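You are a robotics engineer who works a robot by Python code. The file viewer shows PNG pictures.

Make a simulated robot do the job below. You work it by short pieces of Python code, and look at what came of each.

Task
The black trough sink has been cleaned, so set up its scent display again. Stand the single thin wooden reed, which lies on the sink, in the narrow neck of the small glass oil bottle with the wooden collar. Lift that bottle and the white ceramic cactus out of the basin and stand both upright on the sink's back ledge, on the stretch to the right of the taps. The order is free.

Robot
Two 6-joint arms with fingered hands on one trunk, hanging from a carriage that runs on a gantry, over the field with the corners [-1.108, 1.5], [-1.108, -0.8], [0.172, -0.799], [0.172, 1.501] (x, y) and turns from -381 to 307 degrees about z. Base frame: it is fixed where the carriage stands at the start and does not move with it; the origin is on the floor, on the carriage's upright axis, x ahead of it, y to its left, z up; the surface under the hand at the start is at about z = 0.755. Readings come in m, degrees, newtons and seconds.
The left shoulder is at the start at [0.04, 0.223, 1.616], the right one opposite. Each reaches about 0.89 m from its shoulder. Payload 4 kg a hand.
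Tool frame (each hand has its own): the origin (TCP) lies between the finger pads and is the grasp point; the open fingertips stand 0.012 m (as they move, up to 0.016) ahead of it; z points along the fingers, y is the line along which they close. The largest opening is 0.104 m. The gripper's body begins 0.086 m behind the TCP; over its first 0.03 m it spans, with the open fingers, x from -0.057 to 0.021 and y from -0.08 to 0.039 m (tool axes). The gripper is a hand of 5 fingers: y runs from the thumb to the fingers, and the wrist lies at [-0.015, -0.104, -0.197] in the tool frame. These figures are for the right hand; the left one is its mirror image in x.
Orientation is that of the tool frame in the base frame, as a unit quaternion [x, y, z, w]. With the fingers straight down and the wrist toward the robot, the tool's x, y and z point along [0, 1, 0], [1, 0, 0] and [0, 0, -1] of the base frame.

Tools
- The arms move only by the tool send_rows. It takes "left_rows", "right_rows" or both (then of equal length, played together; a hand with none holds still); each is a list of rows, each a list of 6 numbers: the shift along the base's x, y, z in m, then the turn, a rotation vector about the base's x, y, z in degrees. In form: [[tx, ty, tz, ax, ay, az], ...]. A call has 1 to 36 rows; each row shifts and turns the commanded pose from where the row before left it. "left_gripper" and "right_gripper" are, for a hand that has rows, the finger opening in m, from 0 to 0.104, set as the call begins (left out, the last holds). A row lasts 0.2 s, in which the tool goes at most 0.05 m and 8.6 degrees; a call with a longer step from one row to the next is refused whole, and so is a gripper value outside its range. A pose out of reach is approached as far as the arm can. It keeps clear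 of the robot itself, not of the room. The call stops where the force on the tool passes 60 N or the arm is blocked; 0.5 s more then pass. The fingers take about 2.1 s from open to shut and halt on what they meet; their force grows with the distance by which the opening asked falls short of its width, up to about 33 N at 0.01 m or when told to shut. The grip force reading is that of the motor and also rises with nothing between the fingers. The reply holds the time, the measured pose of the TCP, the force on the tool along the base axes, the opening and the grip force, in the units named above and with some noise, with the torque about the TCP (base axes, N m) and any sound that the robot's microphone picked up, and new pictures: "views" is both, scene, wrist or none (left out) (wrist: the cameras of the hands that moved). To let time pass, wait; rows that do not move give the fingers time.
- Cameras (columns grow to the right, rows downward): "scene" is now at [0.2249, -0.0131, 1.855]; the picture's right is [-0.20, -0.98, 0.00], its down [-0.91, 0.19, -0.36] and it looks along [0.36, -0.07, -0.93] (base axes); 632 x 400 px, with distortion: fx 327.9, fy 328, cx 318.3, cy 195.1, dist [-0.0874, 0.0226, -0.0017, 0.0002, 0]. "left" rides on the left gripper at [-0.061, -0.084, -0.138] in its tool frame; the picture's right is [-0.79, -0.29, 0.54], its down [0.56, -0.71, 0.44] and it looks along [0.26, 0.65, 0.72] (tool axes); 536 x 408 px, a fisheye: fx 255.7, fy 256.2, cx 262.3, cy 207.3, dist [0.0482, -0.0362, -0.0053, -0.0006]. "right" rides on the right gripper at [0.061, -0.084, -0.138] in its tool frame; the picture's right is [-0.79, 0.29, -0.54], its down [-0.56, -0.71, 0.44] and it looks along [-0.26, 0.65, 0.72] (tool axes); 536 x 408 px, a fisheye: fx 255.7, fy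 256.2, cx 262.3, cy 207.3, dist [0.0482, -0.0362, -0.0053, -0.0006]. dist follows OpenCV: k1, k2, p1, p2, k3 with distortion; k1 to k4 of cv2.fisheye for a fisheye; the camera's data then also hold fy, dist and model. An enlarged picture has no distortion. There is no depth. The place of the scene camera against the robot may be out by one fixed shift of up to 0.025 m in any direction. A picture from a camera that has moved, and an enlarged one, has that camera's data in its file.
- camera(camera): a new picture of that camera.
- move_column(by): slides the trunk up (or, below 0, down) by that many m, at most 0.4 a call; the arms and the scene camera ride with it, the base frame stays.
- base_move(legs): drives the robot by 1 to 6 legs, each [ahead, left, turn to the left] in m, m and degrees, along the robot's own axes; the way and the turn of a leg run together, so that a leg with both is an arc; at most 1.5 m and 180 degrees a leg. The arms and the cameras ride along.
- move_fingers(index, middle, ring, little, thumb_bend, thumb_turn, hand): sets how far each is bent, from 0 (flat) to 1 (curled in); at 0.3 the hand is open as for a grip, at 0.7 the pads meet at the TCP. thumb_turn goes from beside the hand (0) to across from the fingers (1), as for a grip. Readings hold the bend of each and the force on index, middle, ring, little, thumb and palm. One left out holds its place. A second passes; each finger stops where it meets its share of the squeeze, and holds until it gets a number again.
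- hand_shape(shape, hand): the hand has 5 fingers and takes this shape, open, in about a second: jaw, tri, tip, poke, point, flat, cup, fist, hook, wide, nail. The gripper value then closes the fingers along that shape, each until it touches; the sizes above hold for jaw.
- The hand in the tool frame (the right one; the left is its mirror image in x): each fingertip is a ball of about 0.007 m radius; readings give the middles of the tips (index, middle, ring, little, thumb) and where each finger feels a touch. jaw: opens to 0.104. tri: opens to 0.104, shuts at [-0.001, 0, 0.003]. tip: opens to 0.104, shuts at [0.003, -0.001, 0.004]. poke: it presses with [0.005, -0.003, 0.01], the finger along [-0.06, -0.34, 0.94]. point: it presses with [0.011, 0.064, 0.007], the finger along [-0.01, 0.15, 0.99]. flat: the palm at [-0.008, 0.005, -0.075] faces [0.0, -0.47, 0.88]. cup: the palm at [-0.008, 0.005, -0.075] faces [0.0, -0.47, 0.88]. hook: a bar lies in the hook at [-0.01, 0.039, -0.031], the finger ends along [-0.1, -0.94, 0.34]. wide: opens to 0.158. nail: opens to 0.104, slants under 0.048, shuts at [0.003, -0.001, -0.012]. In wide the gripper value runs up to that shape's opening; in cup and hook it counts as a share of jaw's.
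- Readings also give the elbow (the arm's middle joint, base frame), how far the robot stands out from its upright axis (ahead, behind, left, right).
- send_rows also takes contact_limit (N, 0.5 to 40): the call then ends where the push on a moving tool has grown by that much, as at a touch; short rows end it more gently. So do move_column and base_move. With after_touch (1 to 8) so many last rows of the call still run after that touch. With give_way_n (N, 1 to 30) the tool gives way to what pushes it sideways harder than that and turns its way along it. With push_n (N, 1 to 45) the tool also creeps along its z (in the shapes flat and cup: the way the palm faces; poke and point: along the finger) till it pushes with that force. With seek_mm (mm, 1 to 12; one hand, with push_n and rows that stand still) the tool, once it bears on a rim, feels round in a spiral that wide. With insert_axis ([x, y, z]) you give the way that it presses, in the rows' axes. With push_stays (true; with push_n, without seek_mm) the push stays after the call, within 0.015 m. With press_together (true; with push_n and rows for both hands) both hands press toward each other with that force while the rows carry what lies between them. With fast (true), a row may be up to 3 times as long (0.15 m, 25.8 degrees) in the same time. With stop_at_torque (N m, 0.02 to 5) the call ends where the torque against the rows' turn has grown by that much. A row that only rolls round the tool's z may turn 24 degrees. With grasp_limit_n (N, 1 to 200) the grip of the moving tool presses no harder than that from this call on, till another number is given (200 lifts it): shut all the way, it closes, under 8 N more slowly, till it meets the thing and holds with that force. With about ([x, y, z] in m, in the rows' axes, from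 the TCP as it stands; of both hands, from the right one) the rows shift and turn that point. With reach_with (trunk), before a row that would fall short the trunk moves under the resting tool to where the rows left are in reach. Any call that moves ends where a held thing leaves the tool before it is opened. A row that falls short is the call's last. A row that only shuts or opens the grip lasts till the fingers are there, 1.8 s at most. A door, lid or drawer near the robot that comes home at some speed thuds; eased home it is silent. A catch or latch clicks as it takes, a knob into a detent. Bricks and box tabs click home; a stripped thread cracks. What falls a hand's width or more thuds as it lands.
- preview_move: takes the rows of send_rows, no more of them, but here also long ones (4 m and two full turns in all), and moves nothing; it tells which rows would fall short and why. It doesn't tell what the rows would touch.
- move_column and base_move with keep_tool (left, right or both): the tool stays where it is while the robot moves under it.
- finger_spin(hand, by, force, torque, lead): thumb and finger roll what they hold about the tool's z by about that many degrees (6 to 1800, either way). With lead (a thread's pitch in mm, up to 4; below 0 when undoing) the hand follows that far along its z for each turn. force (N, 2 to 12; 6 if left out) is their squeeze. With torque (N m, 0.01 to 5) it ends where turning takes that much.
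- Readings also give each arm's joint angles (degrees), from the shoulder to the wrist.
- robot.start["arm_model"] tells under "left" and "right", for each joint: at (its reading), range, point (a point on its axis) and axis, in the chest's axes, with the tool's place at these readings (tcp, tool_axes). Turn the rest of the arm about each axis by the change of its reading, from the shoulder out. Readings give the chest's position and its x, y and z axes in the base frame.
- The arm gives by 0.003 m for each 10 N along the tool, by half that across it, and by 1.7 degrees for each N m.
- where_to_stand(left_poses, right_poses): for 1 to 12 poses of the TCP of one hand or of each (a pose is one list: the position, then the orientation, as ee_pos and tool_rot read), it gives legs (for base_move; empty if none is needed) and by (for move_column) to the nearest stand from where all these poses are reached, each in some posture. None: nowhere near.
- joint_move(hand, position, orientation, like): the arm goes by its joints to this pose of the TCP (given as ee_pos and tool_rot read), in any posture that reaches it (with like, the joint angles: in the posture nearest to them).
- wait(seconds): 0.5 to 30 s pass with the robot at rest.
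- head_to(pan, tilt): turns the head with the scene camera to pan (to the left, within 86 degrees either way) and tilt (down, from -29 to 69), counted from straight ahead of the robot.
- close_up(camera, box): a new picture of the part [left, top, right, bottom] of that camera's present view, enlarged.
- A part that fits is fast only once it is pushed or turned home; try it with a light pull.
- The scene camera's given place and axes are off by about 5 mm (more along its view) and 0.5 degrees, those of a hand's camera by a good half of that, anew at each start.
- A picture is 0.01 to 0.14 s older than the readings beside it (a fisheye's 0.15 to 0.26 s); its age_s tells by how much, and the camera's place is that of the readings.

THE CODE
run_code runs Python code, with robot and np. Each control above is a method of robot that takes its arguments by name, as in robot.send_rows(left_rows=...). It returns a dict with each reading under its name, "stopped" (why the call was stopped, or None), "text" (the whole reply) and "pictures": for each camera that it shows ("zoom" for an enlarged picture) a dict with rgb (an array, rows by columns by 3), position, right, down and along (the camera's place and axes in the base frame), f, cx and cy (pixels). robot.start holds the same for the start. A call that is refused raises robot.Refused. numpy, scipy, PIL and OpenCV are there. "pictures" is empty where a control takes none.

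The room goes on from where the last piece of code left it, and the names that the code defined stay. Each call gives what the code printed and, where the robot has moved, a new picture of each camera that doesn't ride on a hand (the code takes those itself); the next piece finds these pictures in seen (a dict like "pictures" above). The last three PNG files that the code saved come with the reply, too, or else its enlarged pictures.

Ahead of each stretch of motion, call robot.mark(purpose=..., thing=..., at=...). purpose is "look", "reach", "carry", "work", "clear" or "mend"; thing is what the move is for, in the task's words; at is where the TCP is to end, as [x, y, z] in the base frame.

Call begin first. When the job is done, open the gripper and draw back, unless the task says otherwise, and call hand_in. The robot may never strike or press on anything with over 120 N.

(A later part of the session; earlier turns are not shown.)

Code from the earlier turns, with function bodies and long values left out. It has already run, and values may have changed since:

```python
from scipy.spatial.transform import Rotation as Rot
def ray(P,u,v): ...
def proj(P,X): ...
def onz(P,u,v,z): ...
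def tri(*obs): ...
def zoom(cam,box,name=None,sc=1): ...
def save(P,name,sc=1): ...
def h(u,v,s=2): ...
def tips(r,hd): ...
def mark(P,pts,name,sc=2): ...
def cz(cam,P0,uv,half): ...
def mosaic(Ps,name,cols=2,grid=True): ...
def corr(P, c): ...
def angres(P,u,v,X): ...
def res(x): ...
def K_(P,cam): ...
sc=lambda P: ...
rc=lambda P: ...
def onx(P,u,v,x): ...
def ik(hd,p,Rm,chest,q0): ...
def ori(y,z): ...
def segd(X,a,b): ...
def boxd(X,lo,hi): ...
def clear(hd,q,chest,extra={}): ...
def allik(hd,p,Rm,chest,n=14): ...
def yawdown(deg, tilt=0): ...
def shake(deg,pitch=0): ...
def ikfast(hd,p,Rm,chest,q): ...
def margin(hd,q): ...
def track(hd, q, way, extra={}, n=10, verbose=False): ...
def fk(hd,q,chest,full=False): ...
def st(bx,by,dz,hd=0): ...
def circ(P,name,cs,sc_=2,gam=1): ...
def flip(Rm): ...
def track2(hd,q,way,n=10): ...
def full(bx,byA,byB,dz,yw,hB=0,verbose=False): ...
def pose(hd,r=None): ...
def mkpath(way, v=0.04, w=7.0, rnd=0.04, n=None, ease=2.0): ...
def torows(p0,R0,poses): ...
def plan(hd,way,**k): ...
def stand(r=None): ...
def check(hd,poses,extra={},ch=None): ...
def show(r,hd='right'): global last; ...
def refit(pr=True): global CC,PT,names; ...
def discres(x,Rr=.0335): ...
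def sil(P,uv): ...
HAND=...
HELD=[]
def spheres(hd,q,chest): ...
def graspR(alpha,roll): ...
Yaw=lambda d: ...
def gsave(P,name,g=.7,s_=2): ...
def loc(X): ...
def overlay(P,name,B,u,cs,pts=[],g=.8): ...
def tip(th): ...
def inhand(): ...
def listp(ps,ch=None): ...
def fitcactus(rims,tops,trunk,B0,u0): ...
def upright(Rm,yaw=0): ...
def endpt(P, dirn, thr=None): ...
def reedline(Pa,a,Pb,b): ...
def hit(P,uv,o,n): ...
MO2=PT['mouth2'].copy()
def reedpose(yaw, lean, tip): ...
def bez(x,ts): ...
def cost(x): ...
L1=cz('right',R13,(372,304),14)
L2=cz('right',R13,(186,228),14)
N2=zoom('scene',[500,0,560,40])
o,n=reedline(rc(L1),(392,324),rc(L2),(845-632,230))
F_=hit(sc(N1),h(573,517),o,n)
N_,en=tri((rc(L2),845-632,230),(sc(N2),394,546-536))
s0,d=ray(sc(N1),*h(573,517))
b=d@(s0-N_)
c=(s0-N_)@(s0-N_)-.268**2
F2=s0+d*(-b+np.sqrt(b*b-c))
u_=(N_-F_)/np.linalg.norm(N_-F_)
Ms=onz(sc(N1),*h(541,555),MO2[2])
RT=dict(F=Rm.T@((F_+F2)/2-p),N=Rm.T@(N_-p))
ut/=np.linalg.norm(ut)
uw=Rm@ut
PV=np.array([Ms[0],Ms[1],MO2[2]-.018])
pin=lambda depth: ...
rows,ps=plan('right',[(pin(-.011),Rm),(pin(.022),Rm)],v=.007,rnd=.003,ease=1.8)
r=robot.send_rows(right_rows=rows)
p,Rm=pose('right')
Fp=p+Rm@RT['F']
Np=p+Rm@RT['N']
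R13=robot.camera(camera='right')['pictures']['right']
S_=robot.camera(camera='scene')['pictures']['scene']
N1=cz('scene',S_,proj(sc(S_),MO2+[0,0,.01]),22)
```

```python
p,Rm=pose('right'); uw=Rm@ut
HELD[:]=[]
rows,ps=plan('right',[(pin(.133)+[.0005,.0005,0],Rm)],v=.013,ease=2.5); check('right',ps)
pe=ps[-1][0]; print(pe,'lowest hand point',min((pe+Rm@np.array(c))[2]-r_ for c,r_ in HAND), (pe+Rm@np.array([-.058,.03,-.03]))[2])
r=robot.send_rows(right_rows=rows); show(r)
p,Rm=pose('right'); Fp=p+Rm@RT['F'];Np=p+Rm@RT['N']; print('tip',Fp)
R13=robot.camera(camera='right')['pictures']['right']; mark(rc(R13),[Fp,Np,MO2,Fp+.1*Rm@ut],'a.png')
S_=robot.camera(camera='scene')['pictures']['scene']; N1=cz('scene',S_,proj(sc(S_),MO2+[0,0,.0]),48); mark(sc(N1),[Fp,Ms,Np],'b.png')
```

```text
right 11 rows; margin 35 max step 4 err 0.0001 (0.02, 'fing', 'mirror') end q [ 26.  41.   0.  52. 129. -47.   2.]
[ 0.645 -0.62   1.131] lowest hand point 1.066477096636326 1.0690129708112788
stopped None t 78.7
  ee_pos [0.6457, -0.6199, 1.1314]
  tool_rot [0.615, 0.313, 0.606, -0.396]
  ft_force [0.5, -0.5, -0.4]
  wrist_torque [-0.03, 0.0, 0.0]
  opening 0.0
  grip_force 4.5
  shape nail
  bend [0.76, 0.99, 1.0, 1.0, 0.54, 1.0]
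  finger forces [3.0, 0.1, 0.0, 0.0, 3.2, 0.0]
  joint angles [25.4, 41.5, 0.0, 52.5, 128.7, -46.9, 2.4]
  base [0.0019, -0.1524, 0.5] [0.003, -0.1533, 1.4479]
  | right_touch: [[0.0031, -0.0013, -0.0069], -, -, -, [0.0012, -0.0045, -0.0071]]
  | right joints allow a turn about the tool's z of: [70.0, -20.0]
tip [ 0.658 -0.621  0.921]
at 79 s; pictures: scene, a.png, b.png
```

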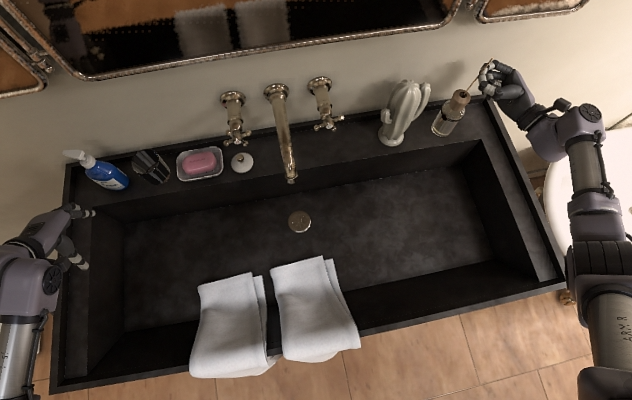

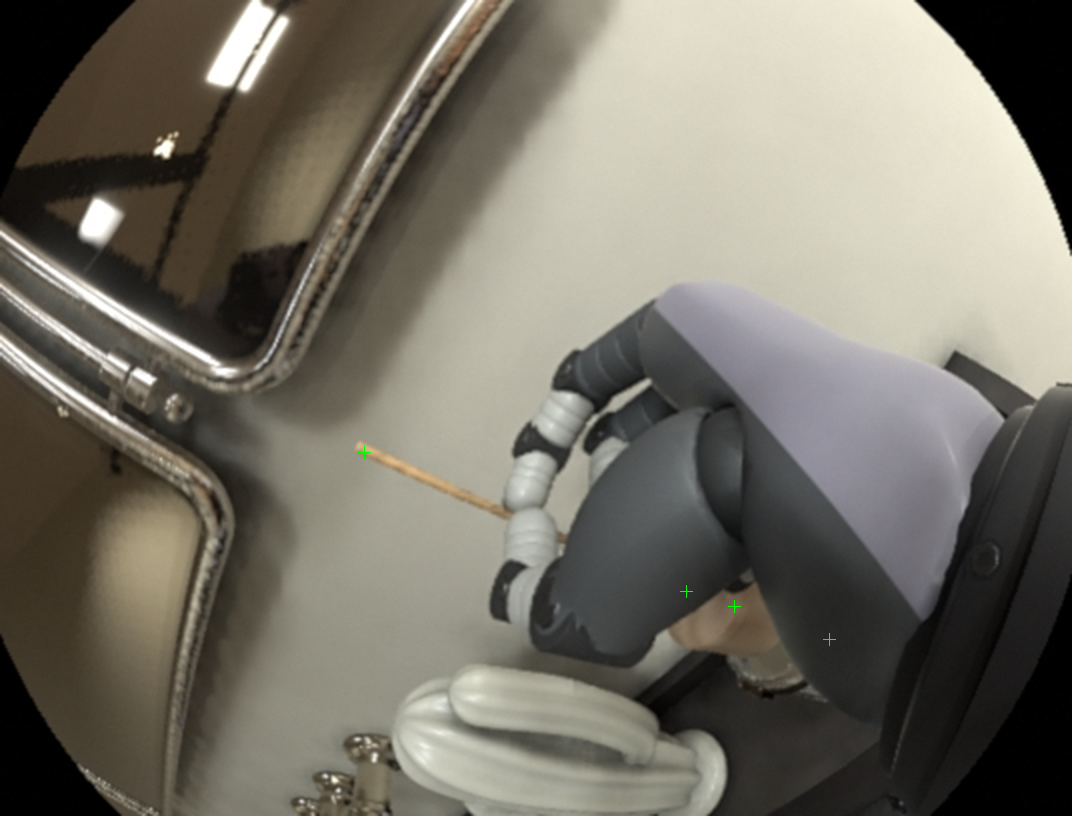

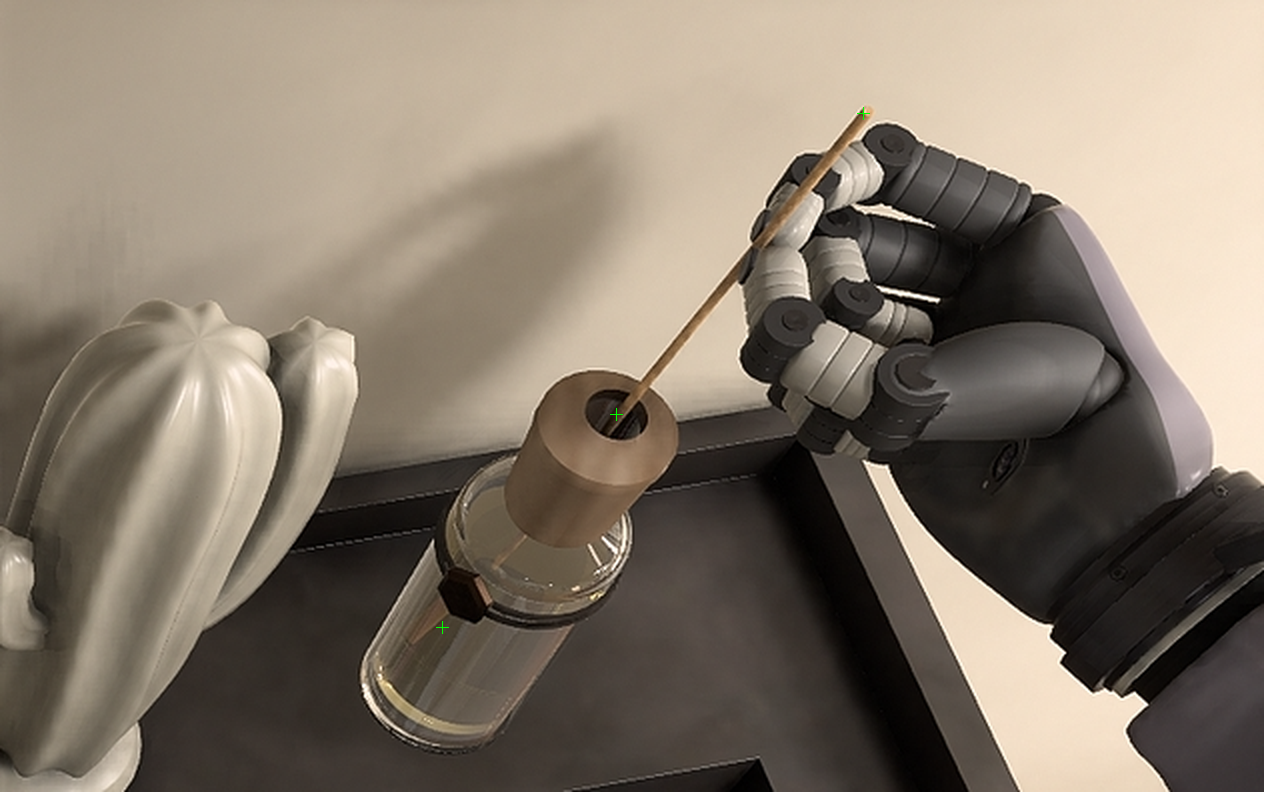

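```python
robot.mark(purpose='clear',thing='thin wooden reed',at=[.52,-.68,1.18])
r=robot.send_rows(right_rows=[[0]*6],right_gripper=.05); show(r); print(r['right_fingertips'])
R13=robot.camera(camera='right')['pictures']['right']; gsave(R13,'a.png')
S_=robot.camera(camera='scene')['pictures']['scene']; N1=cz('scene',S_,proj(sc(S_),MO2+[0,0,.0]),48); gsave(N1,'b.png',.85)
```

```text
stopped None t 80.4
  ee_pos [0.6458, -0.6198, 1.1315]
  tool_rot [0.615, 0.313, 0.606, -0.396]
  ft_force [0.3, 0.0, -0.1]
  wrist_torque [0.0, 0.02, 0.0]
  opening 0.0503
  grip_force 0.1
  shape nail
  bend [0.58, 0.93, 0.95, 0.97, 0.38, 1.0]
  finger forces [0.0, 0.1, 0.0, 0.0, 0.1, 0.0]
  joint angles [25.4, 41.5, 0.0, 52.6, 128.5, -46.8, 2.5]
  base [0.0019, -0.1524, 0.5] [0.003, -0.1533, 1.4479]
  | right joints allow a turn about the tool's z of: [70.0, -20.0]
[[0.0094, 0.0308, -0.0101], [-0.0102, -0.0041, -0.0465], [-0.026, -0.0062, -0.056], [-0.0418, -0.0105, -0.0617], [0.0001, -0.0332, -0.0117]]
at 80 s; pictures: scene, a.png, b.png
```

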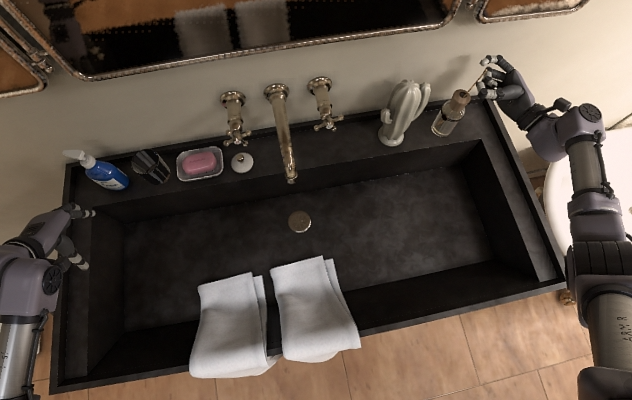

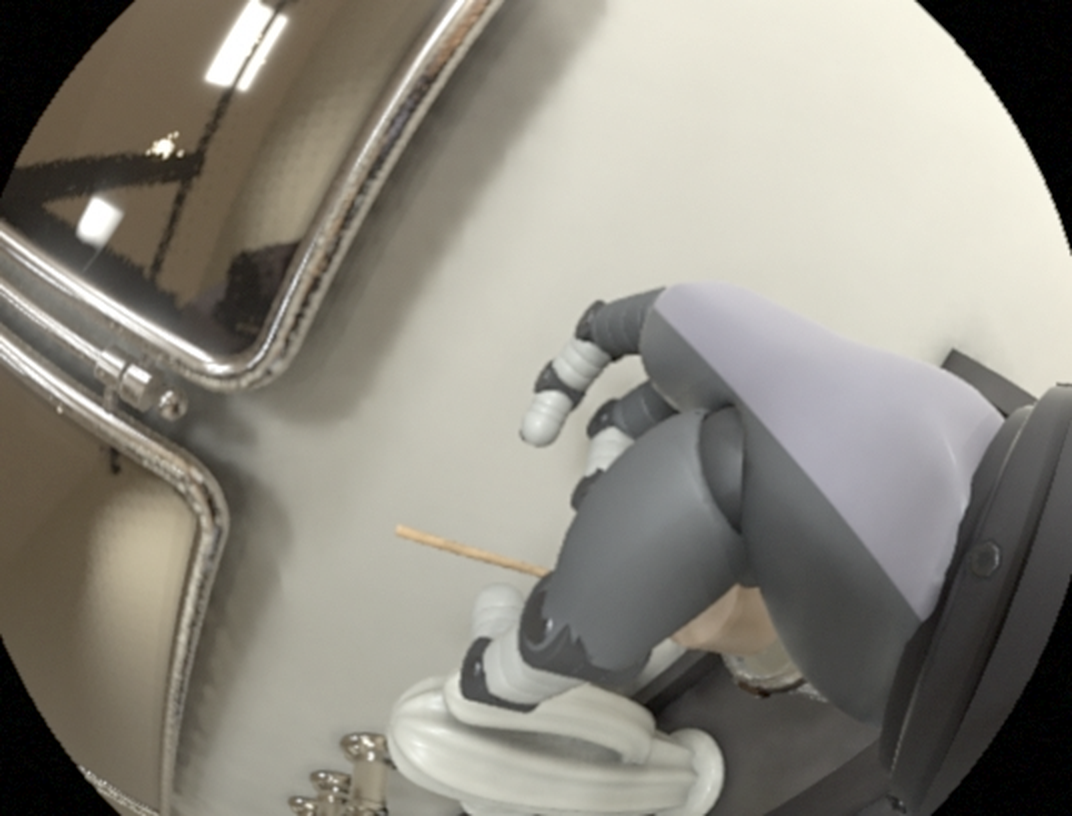

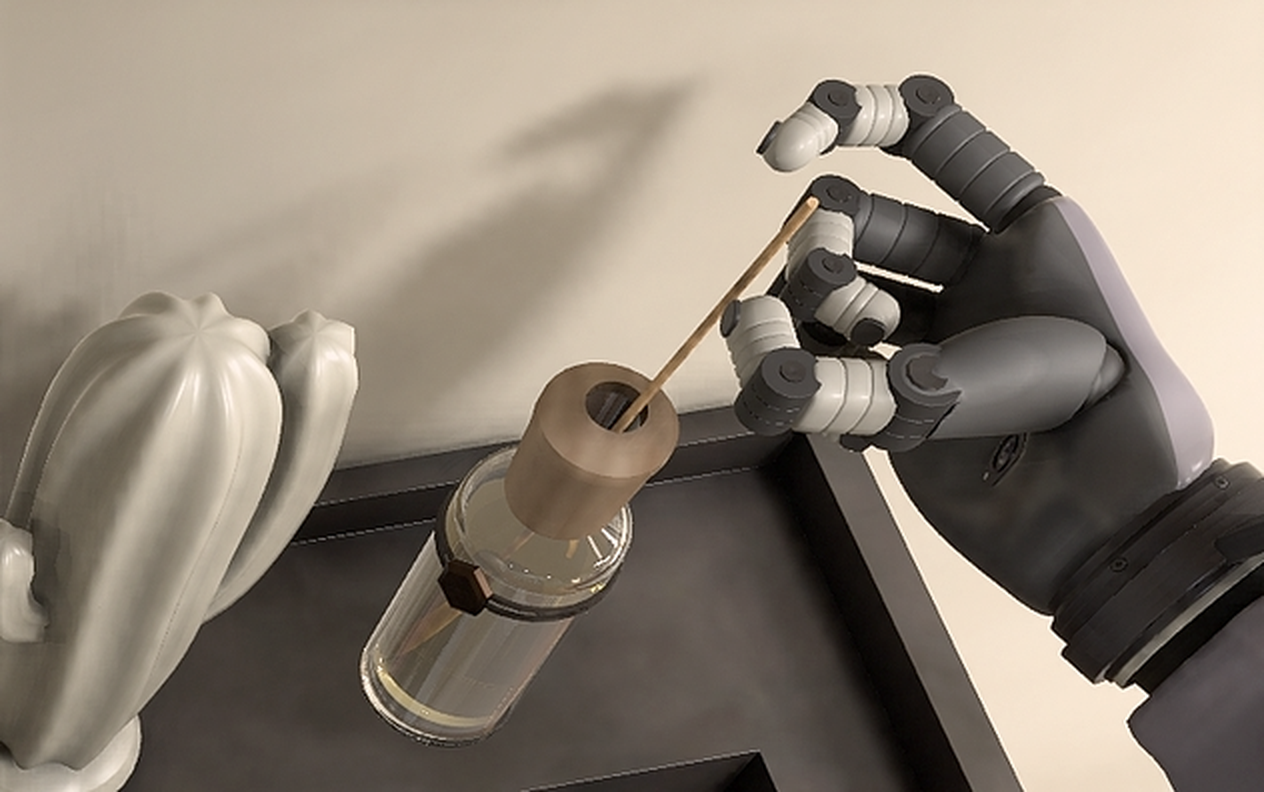

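```python
p,Rm=pose('right'); zb=-Rm[:,2].copy(); zb[2]=0; zb/=np.linalg.norm(zb)
p1=p+.045*zb+[0,0,.008]
rows,ps=plan('right',[(p1,Rm),([.52,-.655,1.16],Rm)],v=.022,rnd=.015,ease=2); check('right',ps)
pv=robot.preview_move(right_rows=rows)['text']; print(pv)
if 'every row is in reach' in pv:
    robot.mark(purpose='clear',thing='thin wooden reed',at=[.52,-.655,1.16])
    r=robot.send_rows(right_rows=rows,right_gripper=.104); show(r)
    R14=robot.camera(camera='right')['pictures']['right']; gsave(R14,'a.png')
    S_=robot.camera(camera='scene')['pictures']['scene']; N3=zoom('scene',[355,55,505,160]); gsave(N3,'b.png',.85)
    mark(sc(S_),[PT[n] for n in ('drain','soap','C','tapR','tapL','tapT')],'c.png')
```

```text
right 9 rows; margin -6 max step 8 err 0.0001 (0.025, 'fing', 'bottle') end q [ -6.  63.   0.  72. 170. -41. -13.]
right hand would fall short: row 8, 9 (row 8: joint 4 at its end (1 is at the shoulder); short by 0.007 m and 0.0 degrees; another posture of the arm reaches the last pose; with reach_with the robot looks for a place from which the rows are in reach)
right fingertips at the last pose, as now bent (base frame): [[0.541, -0.679, 1.166], [0.491, -0.693, 1.149], [0.483, -0.697, 1.133], [0.476, -0.7, 1.117], [0.484, -0.648, 1.163]]
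at 80 s; pictures: scene
```

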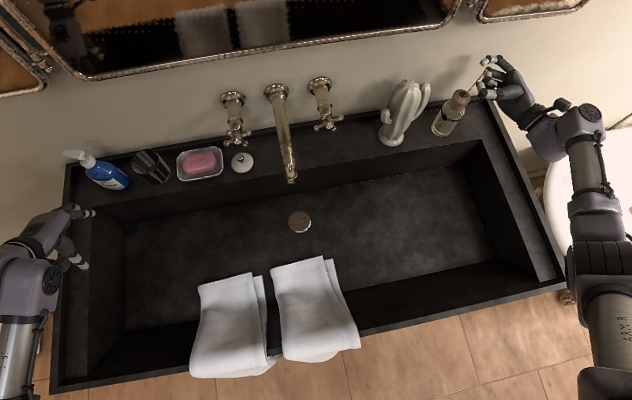

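```python
Re=Rot.from_euler('y',22,degrees=True).as_matrix()@Rm
rows,ps=plan('right',[(p1,Rm),([.51,-.65,1.145],Re)],v=.022,w=6,rnd=.015,ease=2); check('right',ps)
pv=robot.preview_move(right_rows=rows)['text']; print(pv)
if 'every row is in reach' in pv:
    robot.mark(purpose='clear',thing='thin wooden reed',at=[.51,-.65,1.145])
    r=robot.send_rows(right_rows=rows,right_gripper=.104); show(r)
    R14=robot.camera(camera='right')['pictures']['right']; gsave(R14,'a.png')
    S_=robot.camera(camera='scene')['pictures']['scene']; N3=zoom('scene',[355,55,505,160]); gsave(N3,'b.png',.85)
    mark(sc(S_),[PT[n] for n in ('drain','soap','C','tapR','tapL','tapT')],'c.png')
```

```text
right 10 rows; margin 15 max step 9 err 0.0001 (0.025, 'fing', 'bottle') end q [-15.  75.   0.  87. 149. -27.  23.]
every row is in reach
right fingertips at the last pose, as now bent (base frame): [[0.531, -0.674, 1.142], [0.478, -0.687, 1.145], [0.465, -0.692, 1.133], [0.453, -0.694, 1.121], [0.478, -0.643, 1.161]]
stopped None t 82.9
  ee_pos [0.5107, -0.6501, 1.1486]
  tool_rot [0.718, 0.231, 0.48, -0.448]
  ft_force [0.0, 0.3, -0.3]
  wrist_torque [-0.01, 0.01, -0.04]
  opening 0.1021
  grip_force 0.1
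  shape nail
  bend [0.31, 0.93, 0.95, 0.97, 0.3, 0.98]
  finger forces [0.0, 0.0, 0.1, 0.0, 0.1, 0.0]
  joint angles [-15.8, 75.8, 0.0, 87.1, 151.4, -26.5, 21.7]
  base [0.0019, -0.1524, 0.5] [0.003, -0.1532, 1.4479]
  | right joints allow a turn about the tool's z of: [100.0, -10.0]
at 83 s; pictures: scene, a.png, b.png, c.png
```

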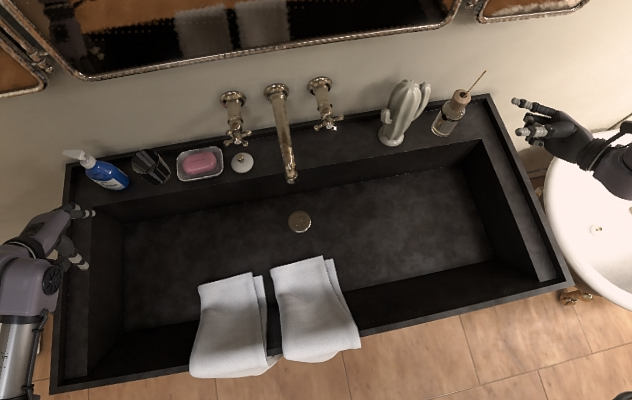

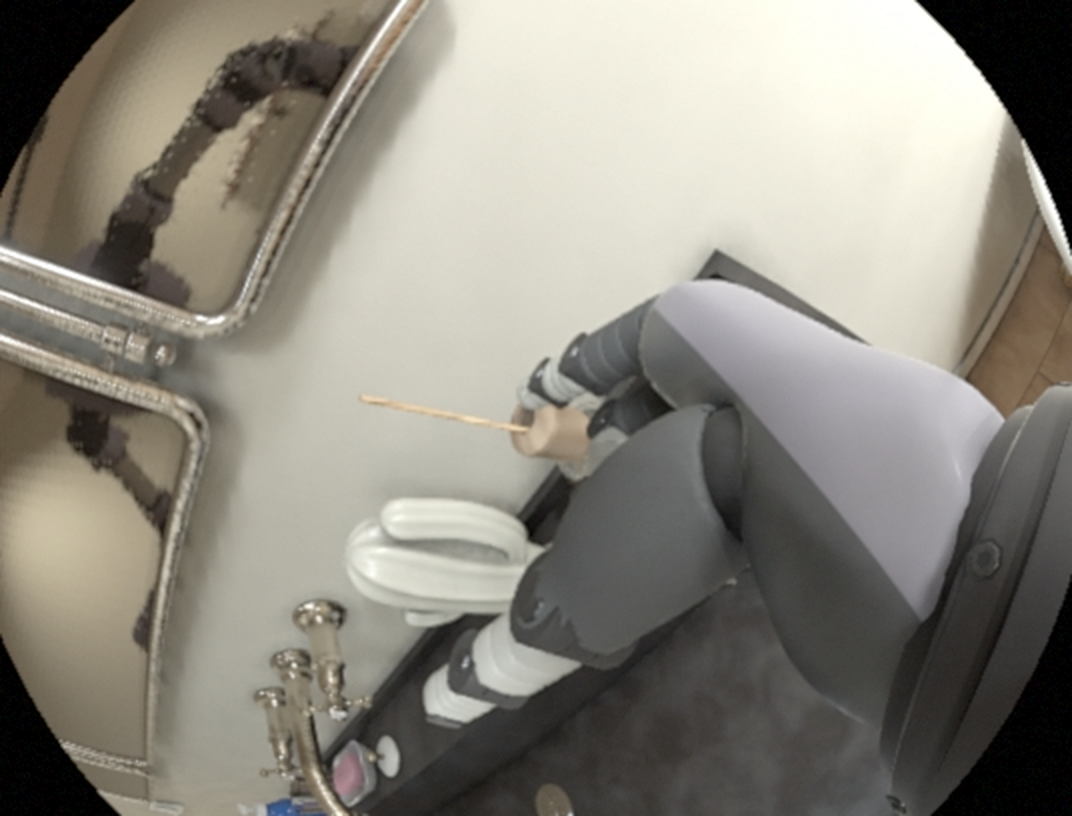

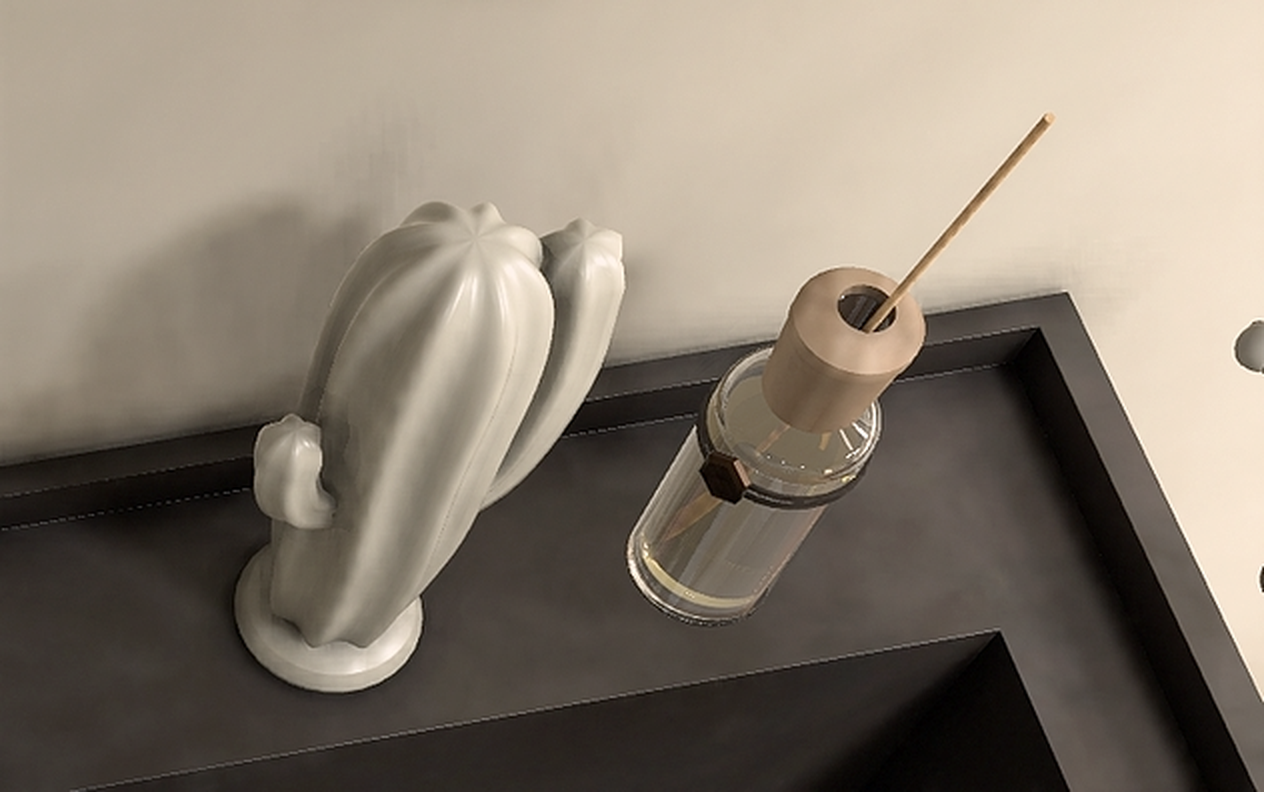

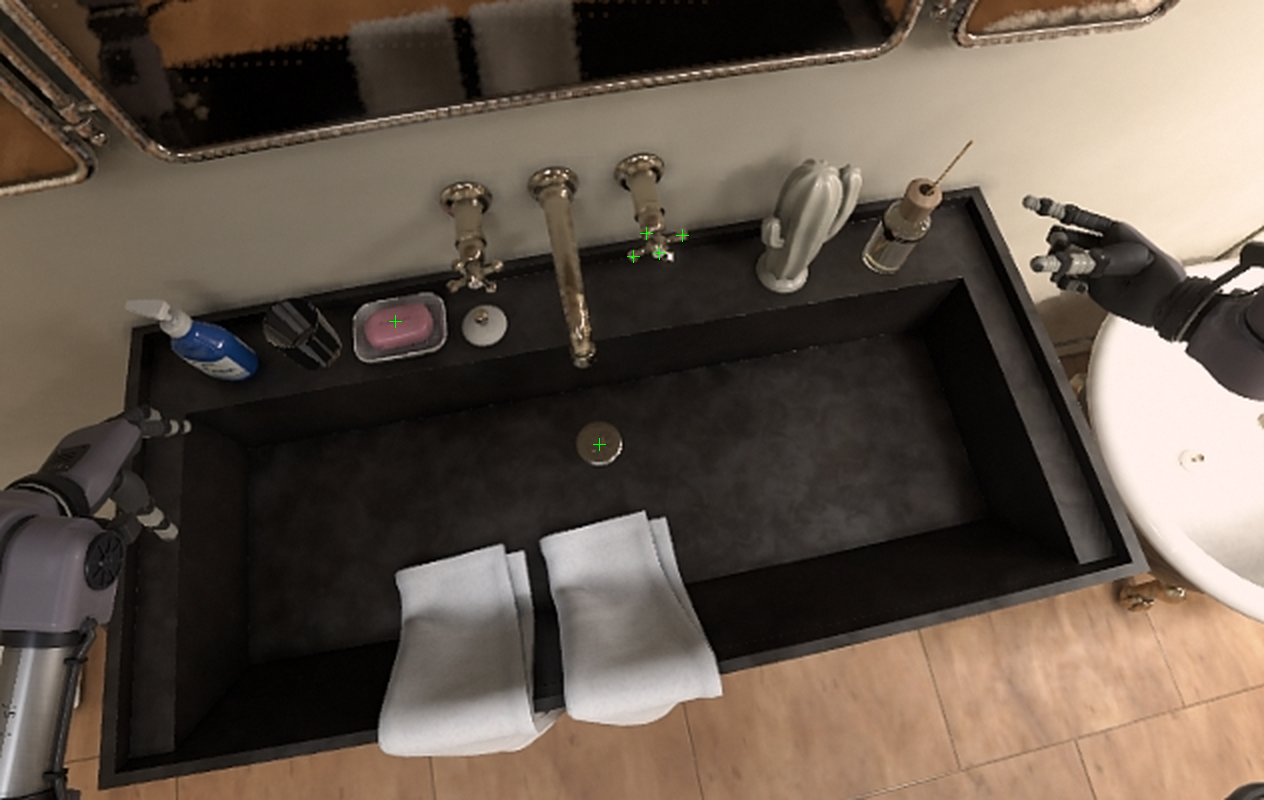

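```python
n3=sc(N3);r14=rc(R14)
top,e=tri((n3,*h(1048,118)),(r14,*h(361,399))); print('reed top',top,e)
mo=onz(n3,*h(866,308),MO2[2]); print('mouth',mo,'reed above mouth',np.linalg.norm(top-mo).round(3),'depth',(.268-np.linalg.norm(top-mo)).round(3))
print('cactus top',tri((n3,*h(476,241)),(r14,*h(347,557))),'foot',onz(n3,*h(329,612),.899))
print('towel corner',onz(sc(S_),*h(646,512),.768),'was [0.381 -0.220]')
```

```text
reed top [ 0.621 -0.616  1.17 ] [0.0005, 0.0005]
mouth [ 0.647 -0.623  1.053] reed above mouth 0.12 depth 0.148
cactus top (array([ 0.651, -0.471,  1.115]), [0.0004, 0.0004]) foot [ 0.654 -0.473  0.899]
towel corner [ 0.381 -0.223  0.768] was [0.381 -0.220]
at 83 s; pictures: none, as the robot has not moved
```

Request:
hand_in()

```text
Handed in.
```

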